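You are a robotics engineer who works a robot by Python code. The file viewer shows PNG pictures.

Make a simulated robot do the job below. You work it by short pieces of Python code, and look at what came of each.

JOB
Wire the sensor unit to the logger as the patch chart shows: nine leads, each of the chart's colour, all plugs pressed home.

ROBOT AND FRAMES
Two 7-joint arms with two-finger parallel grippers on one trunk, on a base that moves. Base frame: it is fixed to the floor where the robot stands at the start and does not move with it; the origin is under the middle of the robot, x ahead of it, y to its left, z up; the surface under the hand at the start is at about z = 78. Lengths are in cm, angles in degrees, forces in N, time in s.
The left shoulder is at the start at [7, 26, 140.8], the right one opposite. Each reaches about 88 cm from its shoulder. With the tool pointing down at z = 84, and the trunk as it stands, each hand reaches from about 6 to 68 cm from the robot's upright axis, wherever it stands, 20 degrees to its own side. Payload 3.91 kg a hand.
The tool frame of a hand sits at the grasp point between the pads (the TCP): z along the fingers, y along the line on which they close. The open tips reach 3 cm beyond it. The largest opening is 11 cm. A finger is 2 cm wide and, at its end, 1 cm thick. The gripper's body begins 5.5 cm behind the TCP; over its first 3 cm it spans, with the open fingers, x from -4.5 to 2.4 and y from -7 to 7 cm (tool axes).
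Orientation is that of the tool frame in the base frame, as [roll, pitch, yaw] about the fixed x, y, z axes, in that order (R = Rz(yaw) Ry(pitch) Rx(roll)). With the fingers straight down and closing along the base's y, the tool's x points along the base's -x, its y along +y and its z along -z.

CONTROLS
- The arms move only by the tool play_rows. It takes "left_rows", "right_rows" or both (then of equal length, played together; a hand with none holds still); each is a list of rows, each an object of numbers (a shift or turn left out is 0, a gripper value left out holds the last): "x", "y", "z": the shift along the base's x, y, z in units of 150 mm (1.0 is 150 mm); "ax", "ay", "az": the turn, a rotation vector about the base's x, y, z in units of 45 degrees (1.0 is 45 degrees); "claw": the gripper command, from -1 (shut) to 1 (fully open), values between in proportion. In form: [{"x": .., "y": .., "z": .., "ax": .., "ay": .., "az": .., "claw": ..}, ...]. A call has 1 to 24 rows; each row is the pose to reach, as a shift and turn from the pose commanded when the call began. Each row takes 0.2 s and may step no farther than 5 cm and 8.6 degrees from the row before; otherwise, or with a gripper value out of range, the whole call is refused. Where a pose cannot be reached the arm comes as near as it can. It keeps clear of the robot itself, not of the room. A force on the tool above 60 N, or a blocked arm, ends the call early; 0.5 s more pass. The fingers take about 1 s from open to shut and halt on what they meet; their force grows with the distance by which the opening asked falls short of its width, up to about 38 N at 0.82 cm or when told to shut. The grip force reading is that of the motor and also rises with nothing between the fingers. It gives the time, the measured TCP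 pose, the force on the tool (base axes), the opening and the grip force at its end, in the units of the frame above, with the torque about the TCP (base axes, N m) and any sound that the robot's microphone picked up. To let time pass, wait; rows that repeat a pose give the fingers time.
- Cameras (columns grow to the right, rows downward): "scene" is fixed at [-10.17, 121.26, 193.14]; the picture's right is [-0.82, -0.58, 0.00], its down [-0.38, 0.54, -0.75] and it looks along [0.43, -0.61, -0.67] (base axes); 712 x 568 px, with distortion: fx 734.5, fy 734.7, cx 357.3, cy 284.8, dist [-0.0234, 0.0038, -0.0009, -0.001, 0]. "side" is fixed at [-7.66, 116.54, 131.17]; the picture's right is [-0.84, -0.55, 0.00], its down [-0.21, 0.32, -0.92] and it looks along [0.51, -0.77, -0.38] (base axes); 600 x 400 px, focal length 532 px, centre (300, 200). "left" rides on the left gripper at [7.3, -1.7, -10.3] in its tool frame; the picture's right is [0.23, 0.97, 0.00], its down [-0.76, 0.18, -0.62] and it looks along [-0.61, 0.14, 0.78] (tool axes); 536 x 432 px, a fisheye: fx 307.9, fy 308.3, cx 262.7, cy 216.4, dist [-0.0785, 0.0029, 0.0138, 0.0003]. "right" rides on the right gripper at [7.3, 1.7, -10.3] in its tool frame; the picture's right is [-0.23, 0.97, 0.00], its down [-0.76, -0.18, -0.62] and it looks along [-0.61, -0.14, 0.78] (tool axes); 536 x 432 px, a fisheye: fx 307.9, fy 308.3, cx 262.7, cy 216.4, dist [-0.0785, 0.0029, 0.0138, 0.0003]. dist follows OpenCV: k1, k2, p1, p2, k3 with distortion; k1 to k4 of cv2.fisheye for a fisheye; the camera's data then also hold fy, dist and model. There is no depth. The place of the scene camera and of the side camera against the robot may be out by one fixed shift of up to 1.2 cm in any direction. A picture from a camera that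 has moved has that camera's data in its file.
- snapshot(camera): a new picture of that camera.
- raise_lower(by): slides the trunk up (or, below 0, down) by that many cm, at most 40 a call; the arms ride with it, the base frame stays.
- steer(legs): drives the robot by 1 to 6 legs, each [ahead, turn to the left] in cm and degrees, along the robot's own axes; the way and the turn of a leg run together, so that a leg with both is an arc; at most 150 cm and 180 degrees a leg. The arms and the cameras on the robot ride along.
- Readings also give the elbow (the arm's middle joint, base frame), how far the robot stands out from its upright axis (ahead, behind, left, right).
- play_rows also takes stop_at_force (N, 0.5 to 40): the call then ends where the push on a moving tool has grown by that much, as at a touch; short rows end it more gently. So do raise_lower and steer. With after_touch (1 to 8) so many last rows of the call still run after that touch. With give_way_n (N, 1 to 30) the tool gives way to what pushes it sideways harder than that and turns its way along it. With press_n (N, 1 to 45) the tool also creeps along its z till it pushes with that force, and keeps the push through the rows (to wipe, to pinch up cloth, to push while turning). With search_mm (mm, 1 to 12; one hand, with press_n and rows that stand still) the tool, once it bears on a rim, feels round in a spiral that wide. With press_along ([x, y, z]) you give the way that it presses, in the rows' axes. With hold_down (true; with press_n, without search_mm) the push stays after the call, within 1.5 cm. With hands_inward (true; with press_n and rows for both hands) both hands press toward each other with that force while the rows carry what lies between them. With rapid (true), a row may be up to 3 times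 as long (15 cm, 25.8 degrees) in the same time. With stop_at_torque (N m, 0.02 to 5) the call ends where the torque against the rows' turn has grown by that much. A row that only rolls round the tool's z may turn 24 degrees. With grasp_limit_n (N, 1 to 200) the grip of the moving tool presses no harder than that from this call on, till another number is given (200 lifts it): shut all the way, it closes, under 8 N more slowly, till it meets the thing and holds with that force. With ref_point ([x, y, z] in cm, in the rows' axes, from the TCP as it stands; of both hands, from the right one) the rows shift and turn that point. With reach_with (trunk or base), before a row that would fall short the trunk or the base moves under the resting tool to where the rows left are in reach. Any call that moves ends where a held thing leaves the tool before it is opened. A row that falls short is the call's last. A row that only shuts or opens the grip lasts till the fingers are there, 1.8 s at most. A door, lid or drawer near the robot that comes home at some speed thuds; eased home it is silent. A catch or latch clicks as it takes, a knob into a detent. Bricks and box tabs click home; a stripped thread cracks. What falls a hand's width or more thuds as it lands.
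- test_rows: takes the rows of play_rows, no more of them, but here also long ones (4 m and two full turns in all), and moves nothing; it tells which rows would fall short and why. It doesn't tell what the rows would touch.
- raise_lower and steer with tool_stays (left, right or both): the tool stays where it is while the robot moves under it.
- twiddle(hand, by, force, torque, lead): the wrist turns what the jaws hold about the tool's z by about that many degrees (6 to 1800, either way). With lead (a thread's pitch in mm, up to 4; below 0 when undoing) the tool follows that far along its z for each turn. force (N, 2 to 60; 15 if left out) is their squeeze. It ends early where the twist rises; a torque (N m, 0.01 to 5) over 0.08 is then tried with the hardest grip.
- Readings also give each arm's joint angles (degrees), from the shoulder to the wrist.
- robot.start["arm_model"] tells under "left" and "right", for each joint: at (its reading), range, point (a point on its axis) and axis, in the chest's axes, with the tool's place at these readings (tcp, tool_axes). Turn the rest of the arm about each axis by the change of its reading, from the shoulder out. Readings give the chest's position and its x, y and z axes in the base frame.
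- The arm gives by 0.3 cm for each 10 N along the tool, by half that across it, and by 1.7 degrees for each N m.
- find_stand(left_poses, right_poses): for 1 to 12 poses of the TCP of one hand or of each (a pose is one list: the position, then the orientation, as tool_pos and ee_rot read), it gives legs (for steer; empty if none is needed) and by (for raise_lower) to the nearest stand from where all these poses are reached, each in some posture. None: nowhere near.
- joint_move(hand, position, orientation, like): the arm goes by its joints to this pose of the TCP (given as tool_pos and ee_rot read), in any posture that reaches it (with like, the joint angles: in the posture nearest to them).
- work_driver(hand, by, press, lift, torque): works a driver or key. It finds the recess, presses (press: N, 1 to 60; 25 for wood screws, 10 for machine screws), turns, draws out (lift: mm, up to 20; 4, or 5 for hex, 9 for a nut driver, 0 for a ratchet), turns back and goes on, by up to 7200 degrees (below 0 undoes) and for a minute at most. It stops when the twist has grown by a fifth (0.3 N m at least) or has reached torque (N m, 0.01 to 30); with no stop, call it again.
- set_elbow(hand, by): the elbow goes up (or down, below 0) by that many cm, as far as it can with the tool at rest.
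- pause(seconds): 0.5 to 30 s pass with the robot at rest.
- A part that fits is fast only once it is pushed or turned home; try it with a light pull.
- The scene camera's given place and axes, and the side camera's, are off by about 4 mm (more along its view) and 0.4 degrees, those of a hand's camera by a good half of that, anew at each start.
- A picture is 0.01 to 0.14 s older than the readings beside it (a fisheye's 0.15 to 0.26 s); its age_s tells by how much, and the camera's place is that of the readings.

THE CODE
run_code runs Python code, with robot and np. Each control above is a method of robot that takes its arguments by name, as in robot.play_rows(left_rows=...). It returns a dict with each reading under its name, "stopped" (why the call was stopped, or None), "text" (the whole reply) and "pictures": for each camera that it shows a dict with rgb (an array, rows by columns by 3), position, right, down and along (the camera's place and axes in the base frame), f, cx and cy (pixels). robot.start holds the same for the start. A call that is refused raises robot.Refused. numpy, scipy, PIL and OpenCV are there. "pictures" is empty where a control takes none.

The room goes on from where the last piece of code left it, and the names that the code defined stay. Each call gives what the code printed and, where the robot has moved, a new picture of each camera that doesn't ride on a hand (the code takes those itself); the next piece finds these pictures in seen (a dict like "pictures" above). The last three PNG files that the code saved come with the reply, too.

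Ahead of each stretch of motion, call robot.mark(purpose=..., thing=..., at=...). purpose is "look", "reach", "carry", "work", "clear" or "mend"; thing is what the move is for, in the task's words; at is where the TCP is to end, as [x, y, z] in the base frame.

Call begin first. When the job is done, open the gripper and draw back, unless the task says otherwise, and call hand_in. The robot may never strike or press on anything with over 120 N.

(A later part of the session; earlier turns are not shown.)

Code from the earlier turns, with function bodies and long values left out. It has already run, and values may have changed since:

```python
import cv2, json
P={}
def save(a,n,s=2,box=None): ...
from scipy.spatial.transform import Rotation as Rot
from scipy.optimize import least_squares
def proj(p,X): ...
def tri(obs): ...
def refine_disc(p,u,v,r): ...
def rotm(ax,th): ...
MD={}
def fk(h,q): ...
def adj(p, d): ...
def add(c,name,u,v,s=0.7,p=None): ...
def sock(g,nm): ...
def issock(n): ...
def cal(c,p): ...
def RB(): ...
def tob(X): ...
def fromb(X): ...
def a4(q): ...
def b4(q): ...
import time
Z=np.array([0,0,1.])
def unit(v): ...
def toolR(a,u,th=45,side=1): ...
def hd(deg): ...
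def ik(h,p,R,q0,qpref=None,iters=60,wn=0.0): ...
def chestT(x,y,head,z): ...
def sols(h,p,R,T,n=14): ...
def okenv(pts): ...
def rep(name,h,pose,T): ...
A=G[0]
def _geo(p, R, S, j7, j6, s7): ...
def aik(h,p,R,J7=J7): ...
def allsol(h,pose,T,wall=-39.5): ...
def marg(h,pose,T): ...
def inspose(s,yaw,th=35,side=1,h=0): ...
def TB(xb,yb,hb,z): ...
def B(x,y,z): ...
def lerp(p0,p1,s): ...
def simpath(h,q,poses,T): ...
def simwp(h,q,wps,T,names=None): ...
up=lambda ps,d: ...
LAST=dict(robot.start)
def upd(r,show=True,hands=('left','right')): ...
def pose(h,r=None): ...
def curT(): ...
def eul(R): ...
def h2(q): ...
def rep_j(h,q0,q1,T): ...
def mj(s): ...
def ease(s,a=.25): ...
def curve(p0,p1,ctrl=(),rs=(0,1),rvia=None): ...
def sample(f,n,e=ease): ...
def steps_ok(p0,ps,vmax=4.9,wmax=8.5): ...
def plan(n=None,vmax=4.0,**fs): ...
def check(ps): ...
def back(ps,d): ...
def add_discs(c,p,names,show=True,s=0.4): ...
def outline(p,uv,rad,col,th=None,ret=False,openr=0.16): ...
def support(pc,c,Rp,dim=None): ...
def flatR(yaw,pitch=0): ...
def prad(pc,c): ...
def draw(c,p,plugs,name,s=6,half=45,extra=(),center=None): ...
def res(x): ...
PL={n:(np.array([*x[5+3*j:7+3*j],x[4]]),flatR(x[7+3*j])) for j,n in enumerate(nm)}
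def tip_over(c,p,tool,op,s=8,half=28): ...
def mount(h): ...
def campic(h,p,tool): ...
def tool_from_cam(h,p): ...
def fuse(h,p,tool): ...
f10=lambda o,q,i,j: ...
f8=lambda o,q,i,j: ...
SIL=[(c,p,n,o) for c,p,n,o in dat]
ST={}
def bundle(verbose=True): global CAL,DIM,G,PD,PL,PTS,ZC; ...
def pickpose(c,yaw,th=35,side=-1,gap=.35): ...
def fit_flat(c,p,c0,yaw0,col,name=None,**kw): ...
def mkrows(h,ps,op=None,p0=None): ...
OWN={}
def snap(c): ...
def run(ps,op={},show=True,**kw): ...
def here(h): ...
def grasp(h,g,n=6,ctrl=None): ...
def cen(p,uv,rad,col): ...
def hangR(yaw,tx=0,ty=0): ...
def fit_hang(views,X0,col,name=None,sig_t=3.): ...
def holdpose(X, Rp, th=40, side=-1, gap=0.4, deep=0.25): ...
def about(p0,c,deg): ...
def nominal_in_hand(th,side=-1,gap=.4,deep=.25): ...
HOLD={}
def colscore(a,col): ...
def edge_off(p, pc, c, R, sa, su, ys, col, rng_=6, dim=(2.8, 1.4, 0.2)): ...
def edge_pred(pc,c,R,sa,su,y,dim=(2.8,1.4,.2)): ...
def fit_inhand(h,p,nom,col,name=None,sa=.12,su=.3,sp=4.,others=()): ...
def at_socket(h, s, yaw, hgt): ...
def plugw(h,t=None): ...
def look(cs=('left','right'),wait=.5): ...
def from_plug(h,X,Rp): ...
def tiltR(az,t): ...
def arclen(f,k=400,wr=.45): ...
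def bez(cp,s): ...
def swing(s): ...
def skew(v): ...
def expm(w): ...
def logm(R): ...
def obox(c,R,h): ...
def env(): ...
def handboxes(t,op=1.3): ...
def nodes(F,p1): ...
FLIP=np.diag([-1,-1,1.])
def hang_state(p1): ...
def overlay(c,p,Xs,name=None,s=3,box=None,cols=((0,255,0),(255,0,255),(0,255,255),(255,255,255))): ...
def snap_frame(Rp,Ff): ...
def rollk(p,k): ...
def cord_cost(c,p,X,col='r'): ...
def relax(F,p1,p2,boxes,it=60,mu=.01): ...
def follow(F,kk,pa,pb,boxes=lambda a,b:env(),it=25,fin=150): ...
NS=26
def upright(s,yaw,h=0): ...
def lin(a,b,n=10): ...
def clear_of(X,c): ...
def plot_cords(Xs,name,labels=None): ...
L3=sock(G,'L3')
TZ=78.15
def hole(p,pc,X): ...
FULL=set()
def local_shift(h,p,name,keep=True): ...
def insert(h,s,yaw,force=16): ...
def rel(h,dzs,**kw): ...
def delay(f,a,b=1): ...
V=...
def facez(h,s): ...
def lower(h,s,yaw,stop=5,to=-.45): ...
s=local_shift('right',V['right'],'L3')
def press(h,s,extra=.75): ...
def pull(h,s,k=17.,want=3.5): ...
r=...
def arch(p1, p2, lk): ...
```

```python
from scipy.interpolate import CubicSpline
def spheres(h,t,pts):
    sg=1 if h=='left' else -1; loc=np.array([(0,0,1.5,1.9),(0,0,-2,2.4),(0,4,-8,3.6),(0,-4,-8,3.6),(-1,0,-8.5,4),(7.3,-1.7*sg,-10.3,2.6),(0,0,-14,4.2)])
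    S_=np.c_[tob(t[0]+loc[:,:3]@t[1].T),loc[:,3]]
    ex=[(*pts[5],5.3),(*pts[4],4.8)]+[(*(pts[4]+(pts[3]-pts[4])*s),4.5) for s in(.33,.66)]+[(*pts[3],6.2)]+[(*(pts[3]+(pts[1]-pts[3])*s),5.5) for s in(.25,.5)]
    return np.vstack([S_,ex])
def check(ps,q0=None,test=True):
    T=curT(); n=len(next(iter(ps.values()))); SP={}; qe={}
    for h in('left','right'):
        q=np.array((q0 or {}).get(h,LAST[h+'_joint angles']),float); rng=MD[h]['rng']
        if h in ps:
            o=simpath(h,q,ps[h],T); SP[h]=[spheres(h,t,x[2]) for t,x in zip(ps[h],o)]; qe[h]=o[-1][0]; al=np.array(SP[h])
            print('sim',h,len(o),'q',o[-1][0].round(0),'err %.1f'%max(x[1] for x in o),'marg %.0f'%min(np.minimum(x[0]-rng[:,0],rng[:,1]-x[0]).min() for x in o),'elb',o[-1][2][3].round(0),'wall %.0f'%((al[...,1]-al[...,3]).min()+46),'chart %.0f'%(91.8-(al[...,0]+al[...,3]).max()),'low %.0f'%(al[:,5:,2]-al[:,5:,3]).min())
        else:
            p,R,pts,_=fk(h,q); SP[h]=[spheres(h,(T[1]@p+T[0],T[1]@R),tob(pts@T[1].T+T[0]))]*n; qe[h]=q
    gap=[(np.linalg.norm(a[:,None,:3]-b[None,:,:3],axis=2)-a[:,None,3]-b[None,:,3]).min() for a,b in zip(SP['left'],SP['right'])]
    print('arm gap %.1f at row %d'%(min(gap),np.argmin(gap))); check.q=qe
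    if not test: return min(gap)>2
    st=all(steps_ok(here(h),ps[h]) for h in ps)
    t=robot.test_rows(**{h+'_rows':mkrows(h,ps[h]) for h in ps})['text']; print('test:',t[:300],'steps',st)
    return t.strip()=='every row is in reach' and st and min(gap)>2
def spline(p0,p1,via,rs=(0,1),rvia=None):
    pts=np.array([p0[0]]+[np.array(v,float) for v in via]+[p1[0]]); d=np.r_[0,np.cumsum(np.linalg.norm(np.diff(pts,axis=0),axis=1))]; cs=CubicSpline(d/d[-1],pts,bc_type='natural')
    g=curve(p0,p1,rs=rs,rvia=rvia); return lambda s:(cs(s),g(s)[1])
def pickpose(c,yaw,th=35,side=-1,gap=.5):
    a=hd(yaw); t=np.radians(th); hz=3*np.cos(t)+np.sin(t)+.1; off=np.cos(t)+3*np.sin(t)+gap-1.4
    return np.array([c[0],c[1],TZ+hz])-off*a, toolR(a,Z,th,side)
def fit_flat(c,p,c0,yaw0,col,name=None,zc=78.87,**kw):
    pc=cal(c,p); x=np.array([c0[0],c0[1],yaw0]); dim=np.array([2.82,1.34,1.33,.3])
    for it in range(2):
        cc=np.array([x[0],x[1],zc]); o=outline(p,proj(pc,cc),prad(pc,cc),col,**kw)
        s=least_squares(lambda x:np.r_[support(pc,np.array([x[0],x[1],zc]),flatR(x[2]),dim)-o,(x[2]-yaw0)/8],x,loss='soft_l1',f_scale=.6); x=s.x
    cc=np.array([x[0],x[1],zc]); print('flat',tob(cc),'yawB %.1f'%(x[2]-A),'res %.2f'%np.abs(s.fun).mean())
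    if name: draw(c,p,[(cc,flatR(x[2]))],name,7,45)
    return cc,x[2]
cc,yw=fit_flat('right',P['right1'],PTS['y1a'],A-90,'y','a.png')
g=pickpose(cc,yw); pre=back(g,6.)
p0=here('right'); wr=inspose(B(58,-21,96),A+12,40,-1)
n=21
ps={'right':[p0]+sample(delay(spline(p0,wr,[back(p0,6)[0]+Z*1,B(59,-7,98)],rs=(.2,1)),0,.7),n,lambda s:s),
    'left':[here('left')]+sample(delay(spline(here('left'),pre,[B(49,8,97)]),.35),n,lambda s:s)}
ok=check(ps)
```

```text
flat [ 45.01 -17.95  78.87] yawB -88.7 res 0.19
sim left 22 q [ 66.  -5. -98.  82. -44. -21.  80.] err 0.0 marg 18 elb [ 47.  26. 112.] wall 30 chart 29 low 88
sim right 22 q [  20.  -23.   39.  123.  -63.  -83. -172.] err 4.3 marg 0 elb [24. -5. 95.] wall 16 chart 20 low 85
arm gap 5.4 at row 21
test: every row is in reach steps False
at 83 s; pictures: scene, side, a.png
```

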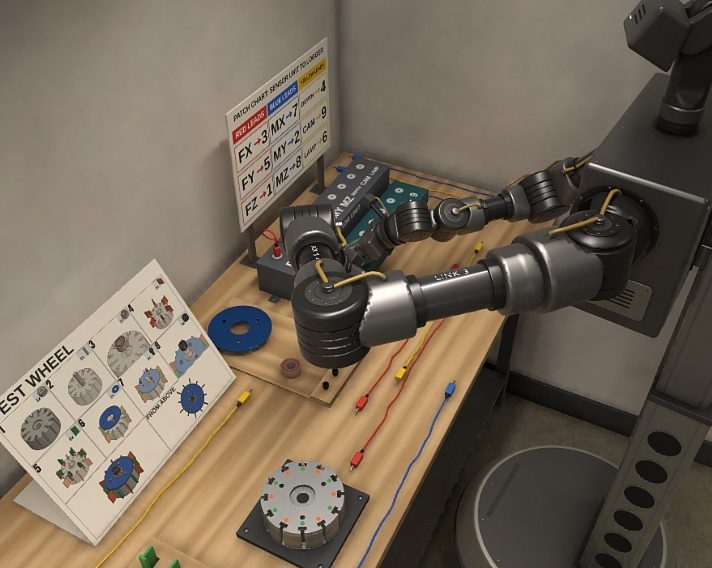

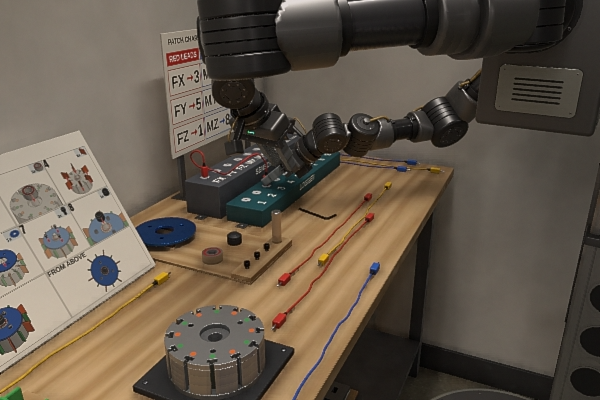

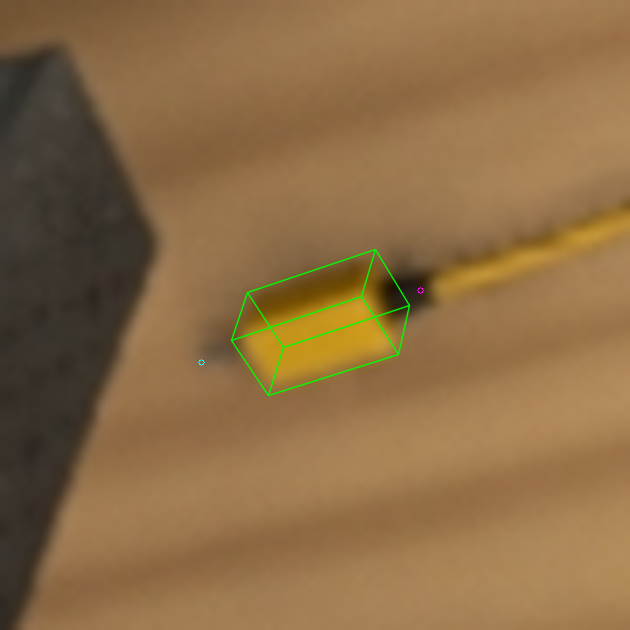

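```python
def timed(f,n,a=0,b=1,e=.25,wr=.5):
    g=arclen(f,200,wr); return [g(ease((k/n-a)/(b-a),e)) for k in range(1,n+1)]
for pos,yw_,th in(((60,-20,95),25,30),((60,-20,95),15,25),((62,-21,95),20,35),((60,-19,96),30,35)):
    wr=(B(*pos),toolR(-Z,-hd(A+yw_),th,-1))
    ps={'right':[p0]+timed(spline(p0,wr,[back(p0,6)[0]+Z*1,B(61,-7,94)],rs=(.1,.9)),n,0,.7),
    'left':[here('left')]+timed(spline(here('left'),pre,[B(49,8,97)]),n,.2)}
    print(pos,yw_,th); check(ps)
```

```text
(60, -20, 95) 25 30
sim left 22 q [ 66.  -5. -98.  82. -44. -21.  80.] err 0.0 marg 18 elb [ 47.  26. 112.] wall 30 chart 29 low 88
sim right 22 q [  18.   35.  -15.  109.  -46.  -33. -125.] err 0.0 marg 27 elb [ 19. -38.  98.] wall 1 chart 20 low 88
arm gap 6.0 at row 21
test: every row is in reach steps True
(60, -20, 95) 15 25
sim left 22 q [ 66.  -5. -98.  82. -44. -21.  80.] err 0.0 marg 18 elb [ 47.  26. 112.] wall 30 chart 29 low 88
sim right 22 q [  23.   46.  -42.  113.  -10.  -38. -123.] err 0.0 marg 27 elb [ 18. -43. 103.] wall -3 chart 20 low 90
arm gap 4.6 at row 21
test: every row is in reach steps True
(62, -21, 95) 20 35
sim left 22 q [ 66.  -5. -98.  82. -44. -21.  80.] err 0.0 marg 18 elb [ 47.  26. 112.] wall 30 chart 29 low 88
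sim right 22 q [  20.   21.    2.  105.  -65.  -46. -127.] err 0.0 marg 19 elb [ 22. -31.  95.] wall 9 chart 20 low 86
arm gap 7.2 at row 21
test: every row is in reach steps True
(60, -19, 96) 30 35
sim left 22 q [ 66.  -5. -98.  82. -44. -21.  80.] err 0.0 marg 18 elb [ 47.  26. 112.] wall 30 chart 29 low 88
sim right 22 q [  22.   24.    0.  107.  -73.  -38. -123.] err 0.0 marg 11 elb [ 23. -33.  96.] wall 7 chart 20 low 87
arm gap 6.5 at row 21
test: every row is in reach steps True
at 83 s; pictures: scene, side
```

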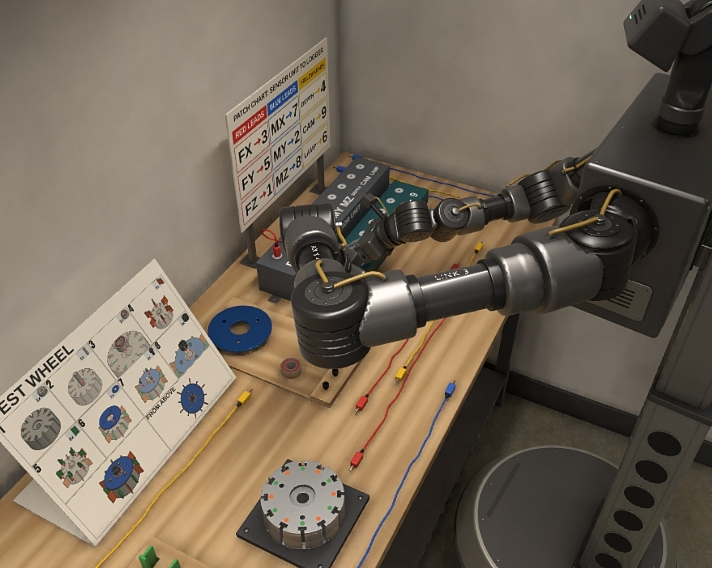

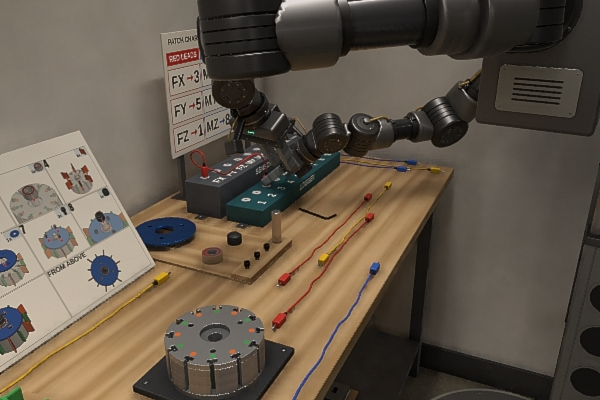

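```python
WR=(B(62,-21,95),toolR(-Z,-hd(A+20),35,-1))
ps={'right':[p0]+timed(spline(p0,WR,[back(p0,6)[0]+Z*1,B(61,-7,94)],rs=(.1,.9)),n,0,.7),
    'left':[here('left')]+timed(spline(here('left'),pre,[B(49,8,97)]),n,.2)}
robot.mark(purpose='reach',thing='yellow lead',at=g[0].tolist())
run(ps,{'right':[2.7]*6+list(np.linspace(2.7,4.2,n-5))})
V=look(('left','right','side','scene'),.6)
cc,yw=fit_flat('left',V['left'],cc,yw,'y','a.png')
```

```text
t 89.5 stopped None chest [  4.21  10.78 127.7 ]
  right posB [ 62.09 -20.74  95.02] rot [-179.8, -54.9, 28.2] F [0.5, 0.7, -0.2] open 4.29 gf 0.0 q [  21.   24.   -3.  105.  -61.  -44. -125.] elbB [ 22. -32.  96.]
  left posB [ 44.59 -12.85  86.38] rot [-179.9, 34.9, 99.6] F [0.1, 0.4, 0.2] open 3.12 gf 0.1 q [ 66.  -5. -97.  82. -44. -21.  80.] elbB [ 47.  26. 112.]
  extra {"left joints allow a turn about the tool's z of": [290.0, -130.0], "right joints allow a turn about the tool's z of": [310.0, -60.0]}
flat [ 45.   -17.59  78.87] yawB -88.8 res 0.59
at 90 s; pictures: scene, side, l.png, r.png, a.png
```

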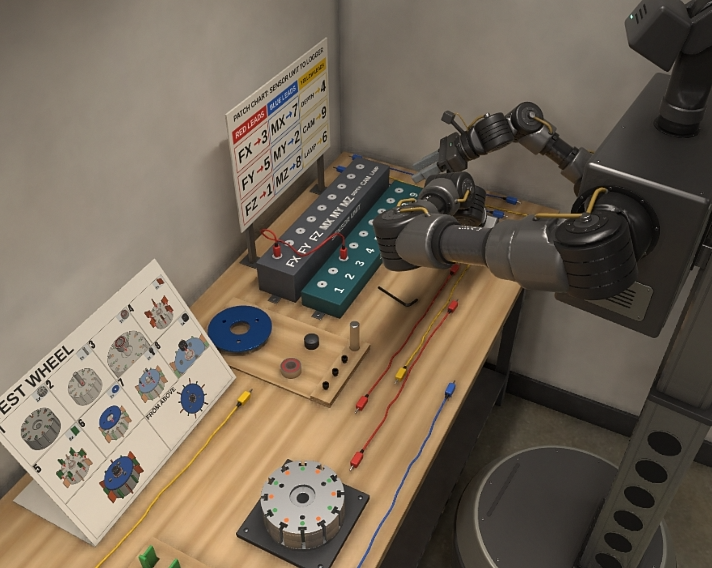

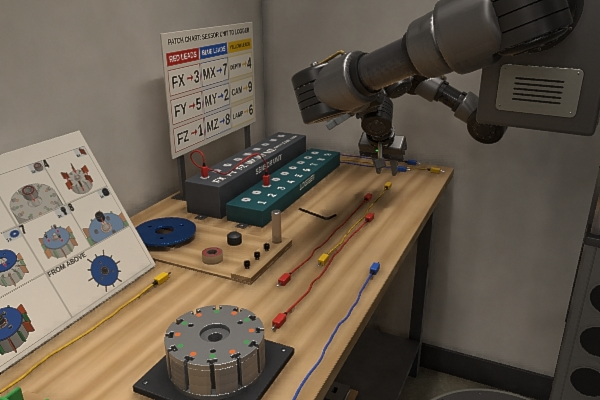

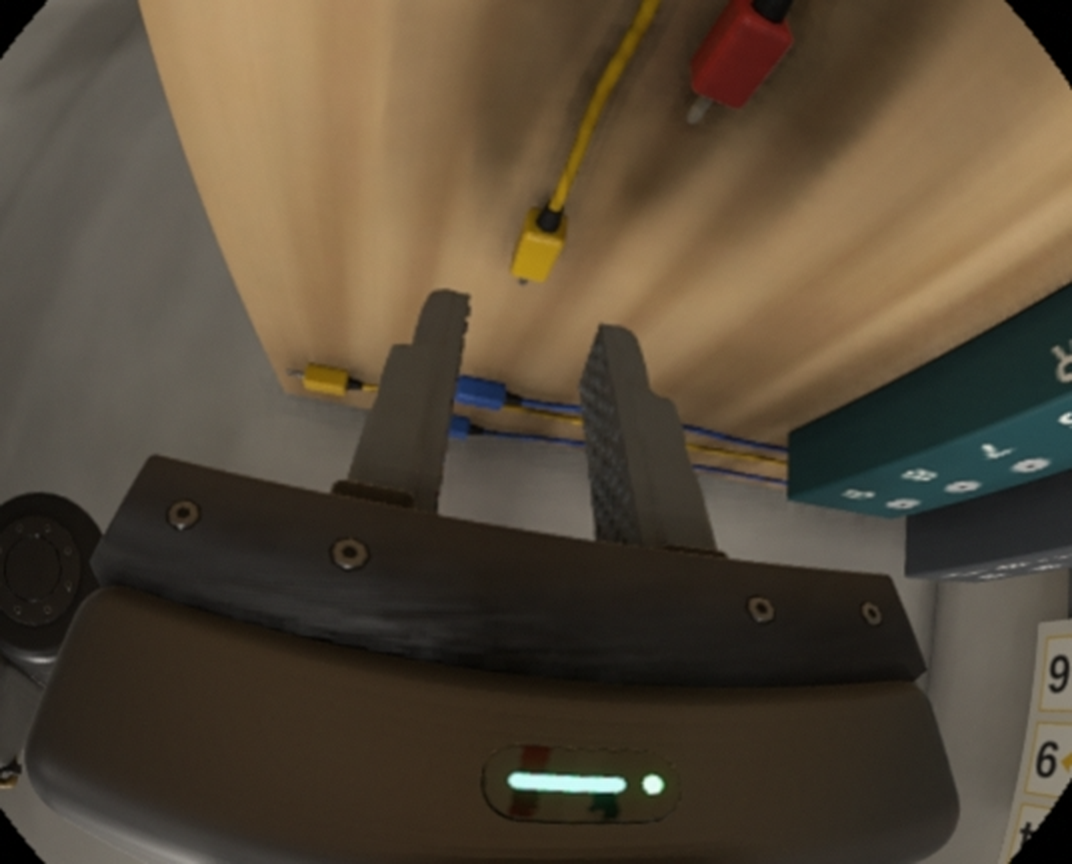

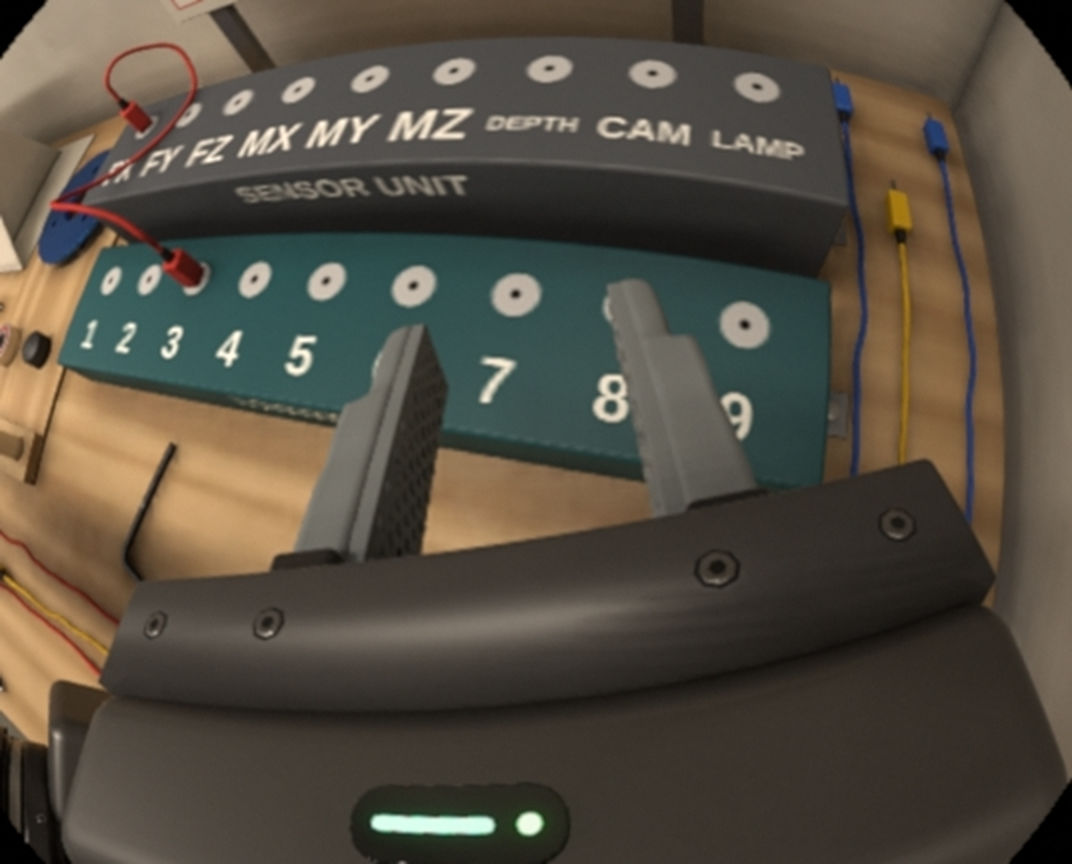

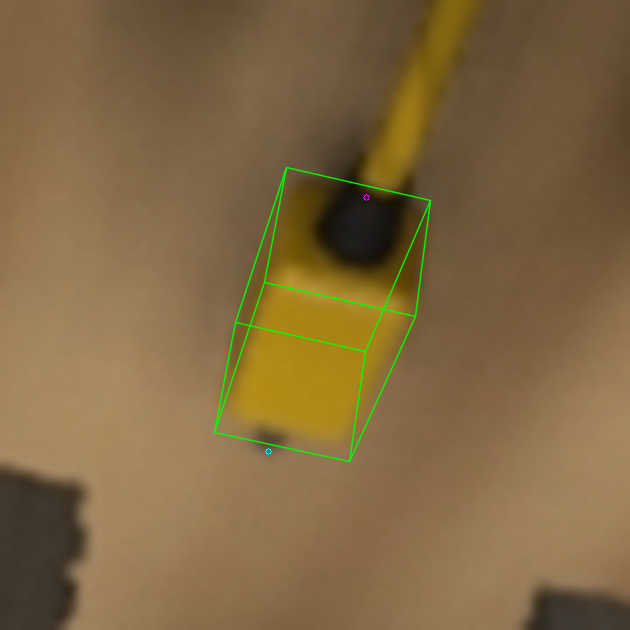

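```python
local_shift('right',V['right'],'S7')
PL['y1a']=(cc,flatR(yw))
for c,p in(('left',V['left']),('right',P['right1']),('right',P['right'])):
    pc=cal(c,p); SIL.append((c,p,'y1a',outline(p,proj(pc,cc),prad(pc,cc),'y')))
ST.pop('y1a',None)
t0=time.time(); bundle(); print(time.time()-t0); print(tob(PTS['y1a']),ST['py1a'][2]-A)
for c,p in(('left',V['left']),('right',P['right1'])): fit_flat(c,p,cc,yw,'y',zc=ZC)
```

```text
local S7 [0.03 0.23 0.06] [('L1', [0.0, -0.1]), ('L2', [-0.1, -0.0]), ('L4', [-0.2, -0.0]), ('L5', [-0.2, 0.0]), ('L6', [-0.2, -0.0]), ('L7', [-0.2, 0.0]), ('L9', [-0.2, 0.0]), ('S2', [0.3, 0.2]), ('S3', [0.2, -0.0]), ('S4', [0.2, -0.0]), ('S5', [0.2, 0.0]), ('S6', [0.1, 0.1]), ('S7', [0.1, 0.0]), ('S8', [0.1, 0.1]), ('S9', [0.1, 0.0])]
[('left', 'S1', [-2.9, -0.0]), ('left', 'scr', [-0.3, 0.3, 0.3, -0.0, -0.2, -0.2, -0.5, -0.2]), ('right', 'scr', [-0.2, -0.4, -0.3, 0.2, 0.2, -0.1, -0.0, 0.2]), ('left', 'fin', [1.0, -1.1]), ('left', 'fin', [-0.5, -0.1]), ('left', 'fin', [-0.2, 0.1]), ('left', 'fin', [-0.2, 0.3]), ('right', 'fin', [-0.3, -0.3]), ('right', 'fin', [0.8, 0.6])]
{'scene': array([ 0.04,  0.08,  0.11, -0.08, -0.  , -0.03]), 'side': array([-0.05, -0.03, -0.24, -0.01,  0.1 ,  0.08]), 'left': array([-0.01,  0.  , -0.5 , -0.09,  0.  , -0.37]), 'right': array([ 0.07,  0.  ,  0.19, -0.01, -0.14,  0.12]), 'shift': array([-0.22,  0.45, -0.15])}
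G [ 8.34  5.21 70.86  4.64 82.53 82.27  6.31 86.54] dim [2.83 1.36 1.32 0.33] zc 78.845323965518 scr [ 2.34 -6.54  4.59  2.52] fin [0.96 0.1  2.91]
pic [[ 0.04 -0.03 -0.02  0.04  0.03 -0.  ]
 [-0.02 -0.01  0.01  0.02 -0.04  0.  ]
 [-0.02  0.02 -0.01 -0.02 -0.02 -0.03]
 [-0.01 -0.01  0.02  0.01 -0.01 -0.01]
 [-0.12 -0.05  0.01  0.03 -0.07 -0.13]
 [-0.    0.02  0.01 -0.03 -0.01 -0.  ]
 [ 0.04 -0.02  0.    0.02  0.01 -0.02]
 [ 0.04 -0.01 -0.01  0.01  0.03  0.  ]
 [-0.04  0.03 -0.03 -0.02 -0.01  0.  ]
 [ 0.03  0.01  0.07 -0.02  0.04  0.04]
 [-0.   -0.02  0.02  0.01 -0.01  0.02]
 [-0.04  0.01  0.02 -0.02 -0.06 -0.  ]
 [ 0.08  0.05 -0.02 -0.04  0.05  0.02]
 [ 0.14 -0.   -0.09 -0.01  0.1   0.02]
 [-0.01  0.06  0.01 -0.04 -0.01 -0.  ]]
27.08263373374939
[ 45.   -17.9   78.85] -88.53470155458186
flat [ 45.   -17.71  78.85] yawB -88.8 res 0.58
flat [ 45.02 -17.91  78.85] yawB -88.6 res 0.18
at 90 s; pictures: none, as the robot has not moved
```

```python
A=G[0]; TZ=78.08
cc=B(45.0,-17.8,78.8); g=pickpose(cc,A-88.7); grasp('left',g)
NL=nominal_in_hand(35,gap=.5,deep=-.1)
V=look(('left',),.3); HOLD['left']=fit_inhand('left',V['left'],NL,'y','a.png')
TOPL=(B(59.4,-10.2,131.8),toolR(hd(A-67),Z,40,-1))
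HANG=B(57.2,-5.2,86.65)
def liftpath(via): return spline(here('left'),TOPL,via)
f=liftpath([B(45.3,-9,100),B(45.8,-3,120),B(48,-3.5,130.5)])
ps={'left':timed(f,24,e=.22,wr=.2)}; check(ps); print([tob(t[0]).round(0).tolist() for t in ps['left'][::2]])
```

```text
t 91.6 stopped None chest [  4.22  10.79 127.7 ]
  left posB [ 45.23 -16.12  81.2 ] rot [180.0, 35.3, 99.4] F [-0.4, 0.2, -0.3] open 1.29 gf 38.1 q [  60.  -12. -100.   66.  -38.  -17.   71.] elbB [ 44.  22. 109.]
  extra {'left_mean force': [0.02, 0.12, 0.12], 'right_mean force': [0.21, 0.28, -0.03], "left joints allow a turn about the tool's z of": [280.0, -130.0]}
inhand left da,du,pitch [0.02 0.16 4.71] res px [ 0.1  0.1 -1.   0.3  0.1 -0.2  0.   0.   0. ] [-1, -1, -1, -1, 1, 1, 1, 1, 1]
sim left 24 q [112.  -4. -73.  68. -74.   4. 109.] err 0.0 marg 4 elb [ 47.  26. 143.] wall 27 chart 27 low 83
arm gap 5.9 at row 4
test: every row is in reach steps True
[[45.0, -16.0, 81.0], [45.0, -15.0, 83.0], [45.0, -13.0, 89.0], [45.0, -11.0, 96.0], [45.0, -8.0, 102.0], [45.0, -6.0, 109.0], [46.0, -4.0, 115.0], [46.0, -3.0, 122.0], [47.0, -3.0, 129.0], [52.0, -6.0, 132.0], [57.0, -9.0, 132.0], [59.0, -10.0, 132.0]]
at 92 s; pictures: scene, side, l.png, a.png
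```

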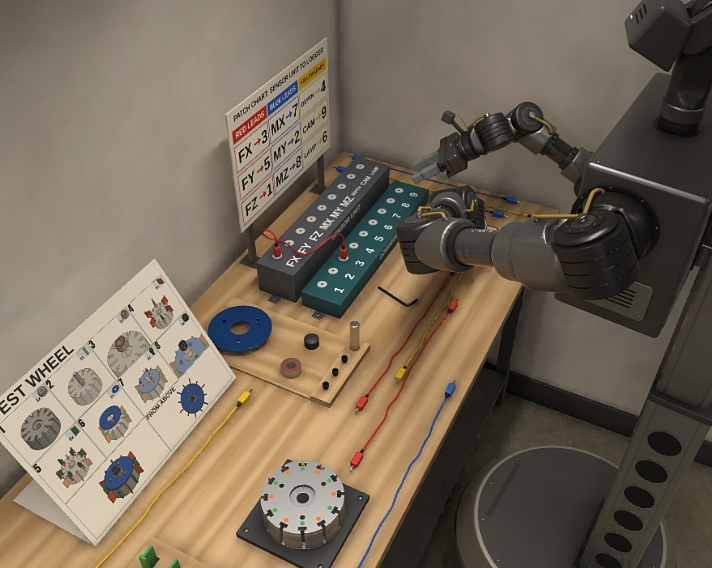

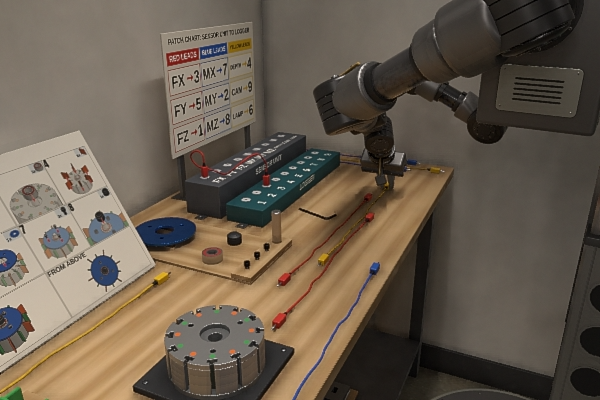

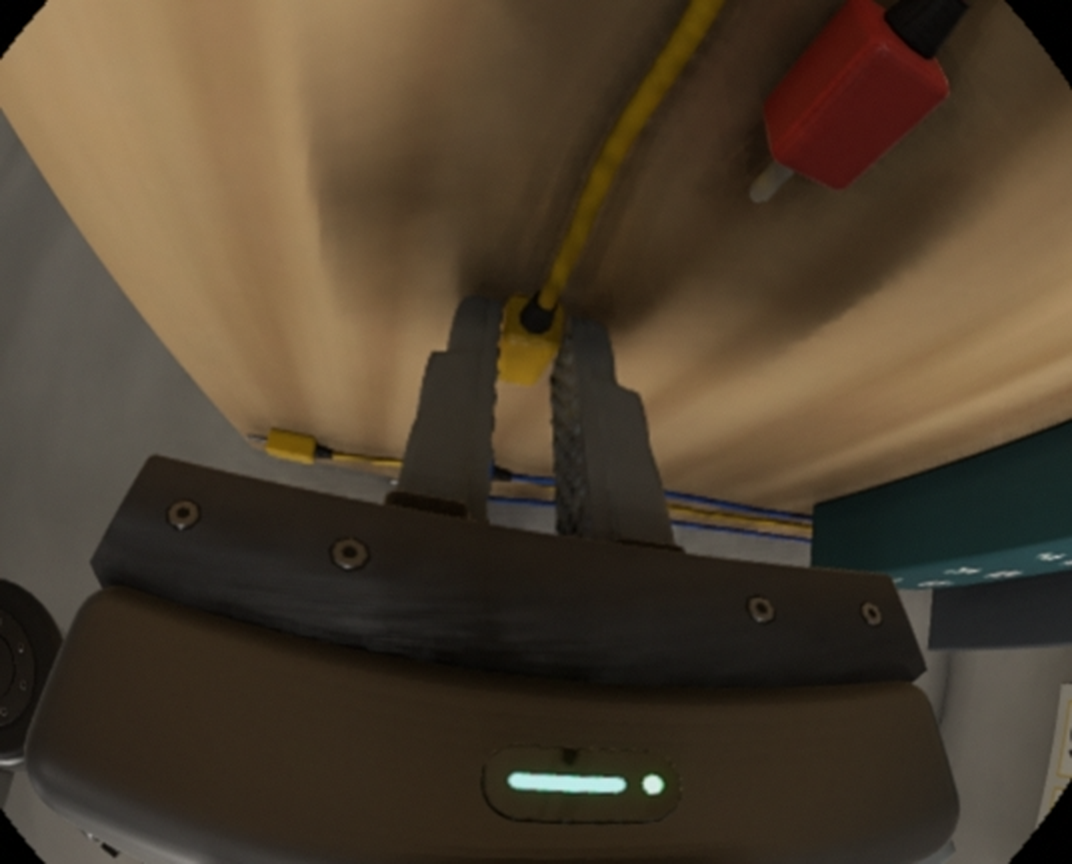

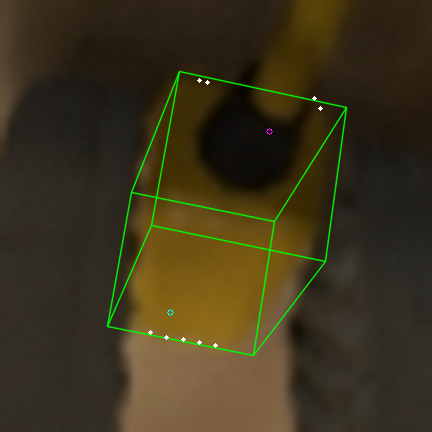

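```python
def look(cs=('left','right'),wait=.5,sv=True):
    if wait: upd(robot.pause(seconds=max(.5,wait)),False); OWN.clear()
    out={c:snap(c) for c in cs}
    for c in cs:
        if c in('left','right') and sv: save(out[c]['rgb'],c[0]+'.png')
    return out
A4=('left','right','side','scene')
robot.mark(purpose='carry',thing='yellow lead',at=TOPL[0].tolist())
run(ps)
gR=holdpose(HANG,hangR(A+26.5),gap=.55); preR=back(gR,5)
ps={'right':timed(spline(here('right'),preR,[B(54,-15,94)]),11)}
if check(ps):
    V=look(A4,1.5,False); save(V['right']['rgb'],'r.png')
```

```text
t 96.8 stopped None chest [  4.23  10.8  127.71]
  left posB [ 59.41 -10.2  131.78] rot [179.8, 39.8, 121.5] F [-0.7, 0.5, -1.1] open 1.25 gf 37.8 q [118.  -3. -84.  72. -64.  11. 115.] elbB [ 46.  28. 145.]
  extra {"left joints allow a turn about the tool's z of": [330.0, -60.0]}
sim right 11 q [  11.   16.  -12.  122.  -66.  -58. -118.] err 0.0 marg 15 elb [ 17. -27.  92.] wall 7 chart 27 low 86
arm gap 22.1 at row 3
test: every row is in reach steps True
at 100 s; pictures: scene, side, r.png
```

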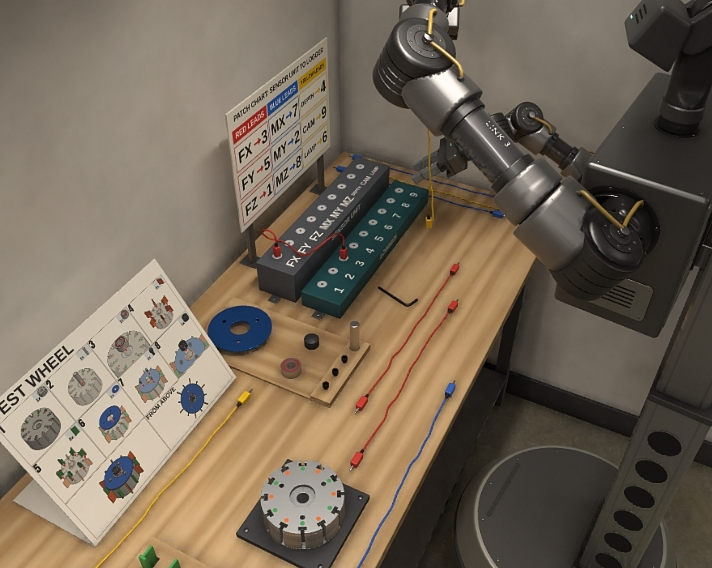

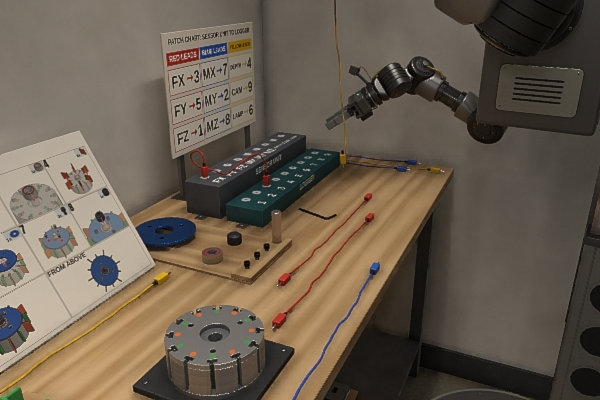

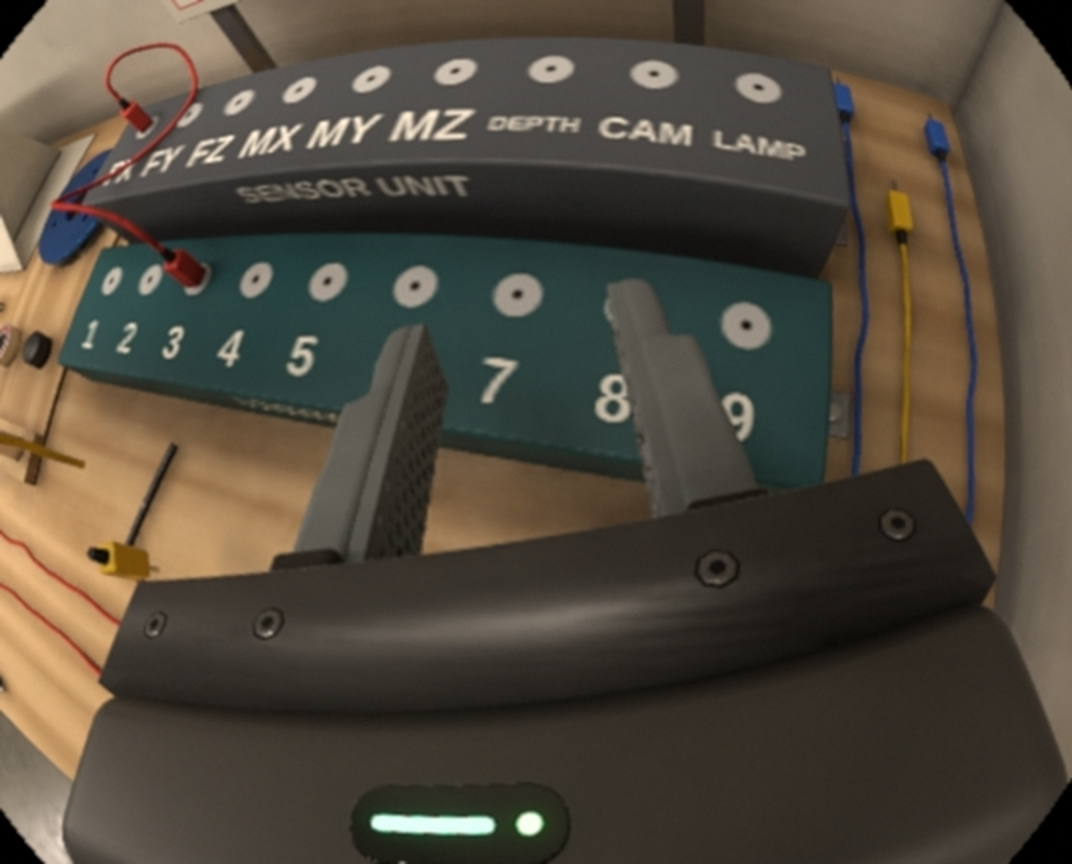

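```python
def track(col,X,n=8,dt=.5,tol=.5):
    out=[]
    for i in range(n):
        upd(robot.pause(seconds=dt),False); p=snap('side'); uv=proj(cal('side',p),X)
        s=colscore(cv2.GaussianBlur(p['rgb'],(0,0),1.6),col); x0,y0=int(uv[0])-25,int(uv[1])-12; w=s[y0:y0+24,x0:x0+50]; k=np.unravel_index(w.argmax(),w.shape)
        out.append(cen(p,(x0+k[1],y0+k[0]),6,col)); print(LAST['clock'],(out[-1]-uv).round(1),end=' ')
        if len(out)>2 and np.ptp(np.array(out[-3:]),axis=0).max()<tol: break
    print(); return out
o=track('y',HANG,12,.5,1.5)
```

```text
104.4 [-12.   -6.7] 105.5 [-2.  2.] 106.6 [10.7 -3.7] 107.6 [-12.7  -5.5] 108.8 [0.3 2.5] 109.9 [10.4 -1.9] 110.9 [-11.8  -5. ] 111.9 [9.3 0.4] 113.0 [-8.5 -8.1] 114.0 [-5.3 -4. ] 115.2 [-4.1 -3.5] 116.2 [-2.7 -3. ]
at 116 s; pictures: scene, side
```

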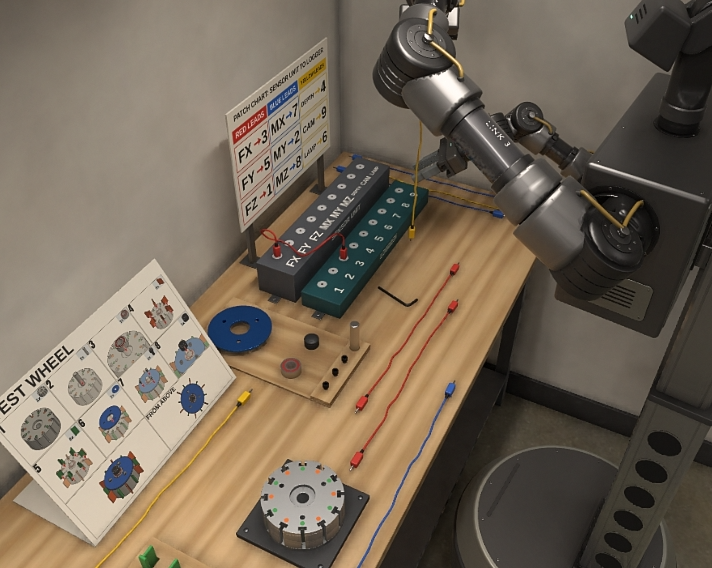

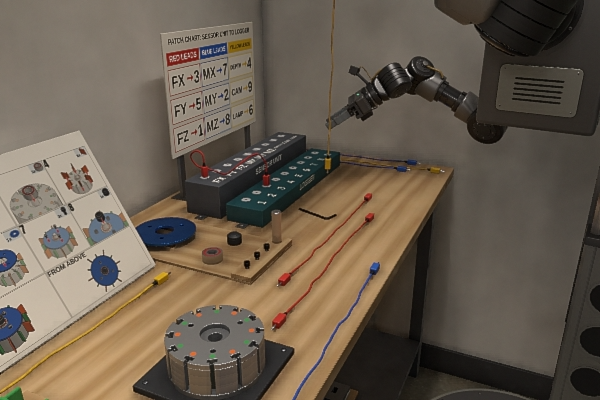

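```python
def side_uv(col,X,c='side'):
    p=snap(c); uv=proj(cal(c,p),X)
    s=colscore(cv2.GaussianBlur(p['rgb'],(0,0),1.6),col); x0,y0=int(uv[0])-25,int(uv[1])-14; w=s[y0:y0+28,x0:x0+50]; k=np.unravel_index(w.argmax(),w.shape)
    return cen(p,(x0+k[1],y0+k[0]),6,col)-uv
upd(robot.pause(seconds=.5),False); t0=time.time()
for i in range(10): print(round(time.time()-t0,2),side_uv('y',HANG).round(1),end=' | ')
upd(robot.pause(seconds=.5),False); print(LAST['clock'])
```

```text
0.0 [-2.2 -2.5] | 1.35 [-2.2 -2. ] | 2.1 [-2.2 -2.5] | 2.8 [-2.2 -2.6] | 3.39 [-2.2 -2.4] | 4.05 [-2.1 -2.5] | 4.6 [-2.1 -1.9] | 5.2 [-2.1 -2.6] | 5.84 [-2.1 -1.9] | 6.5 [-2.1 -1.7] | 117.5
at 118 s; pictures: scene, side
```

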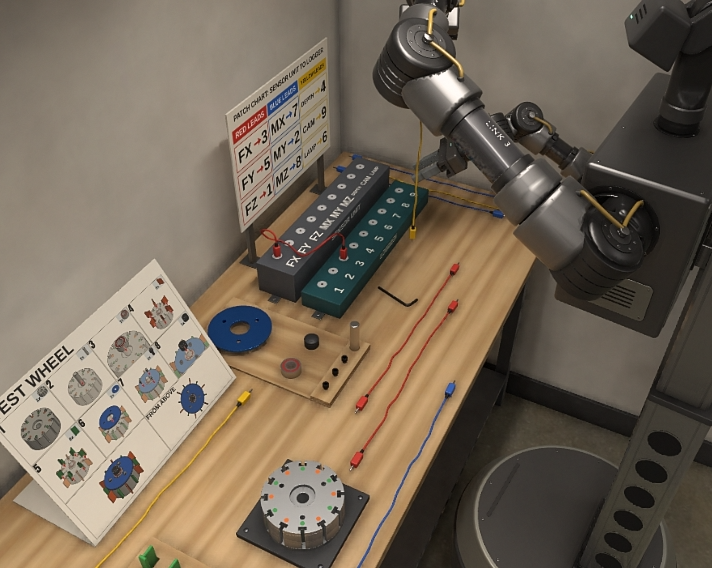

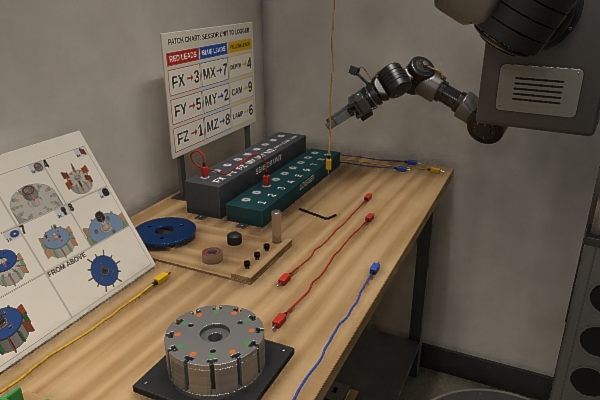

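```python
V=look(('right','side','scene'),0,False)
Xh,yh,tl=fit_hang([('right',V['right']),('side',V['side']),('scene',V['scene'])],HANG+[.5,0,.3],'y','a.png')
gR=holdpose(Xh,hangR(A+26.5),gap=.55); preR=back(gR,4.5)
ps={'right':timed(spline(here('right'),preR,[B(54,-15,94)]),11)}
if check(ps):
    robot.mark(purpose='reach',thing='yellow lead',at=gR[0].tolist())
    run(ps); V=look(A4)
    Xh,yh,tl=fit_hang([('right',V['right']),('side',V['side']),('scene',V['scene'])],Xh,'y','a.png')
    HOLD['left']=fit_inhand('left',V['left'],NL,'y','b.png')
```

```text
hang [58.17 -6.14 86.72] yawB 28.0 tilt [ 1.65 -1.53] off [ 0.   -0.    0.12  0.02  0.05 -0.01] cost 11.0
sim right 11 q [  12.   16.  -12.  119.  -65.  -57. -120.] err 0.0 marg 15 elb [ 18. -27.  93.] wall 7 chart 27 low 86
arm gap 22.0 at row 3
test: every row is in reach steps True
t 120.1 stopped None chest [  4.17  10.75 127.48]
  right posB [53.31 -8.71 91.41] rot [179.9, -50.4, 35.3] F [-0.4, -0.4, 0.2] open 4.29 gf 0.0 q [  12.   17.  -12.  119.  -66.  -56. -119.] elbB [ 18. -27.  92.]
  extra {"right joints allow a turn about the tool's z of": [300.0, -60.0]}
hang [57.93 -6.11 86.96] yawB 25.0 tilt [-0.28 -0.39] off [ 0.   -0.    0.09  0.18 -0.06  0.02] cost 14.4
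inhand left da,du,pitch [0.02 0.13 3.34] res px [ 0.1 -0.1 -0.3  0.3  0.1 -0.1  0.1 -0.   0.1] [-1, -1, -1, -1, 1, 1, 1, 1, 1]
at 121 s; pictures: scene, side, r.png, a.png, b.png
```

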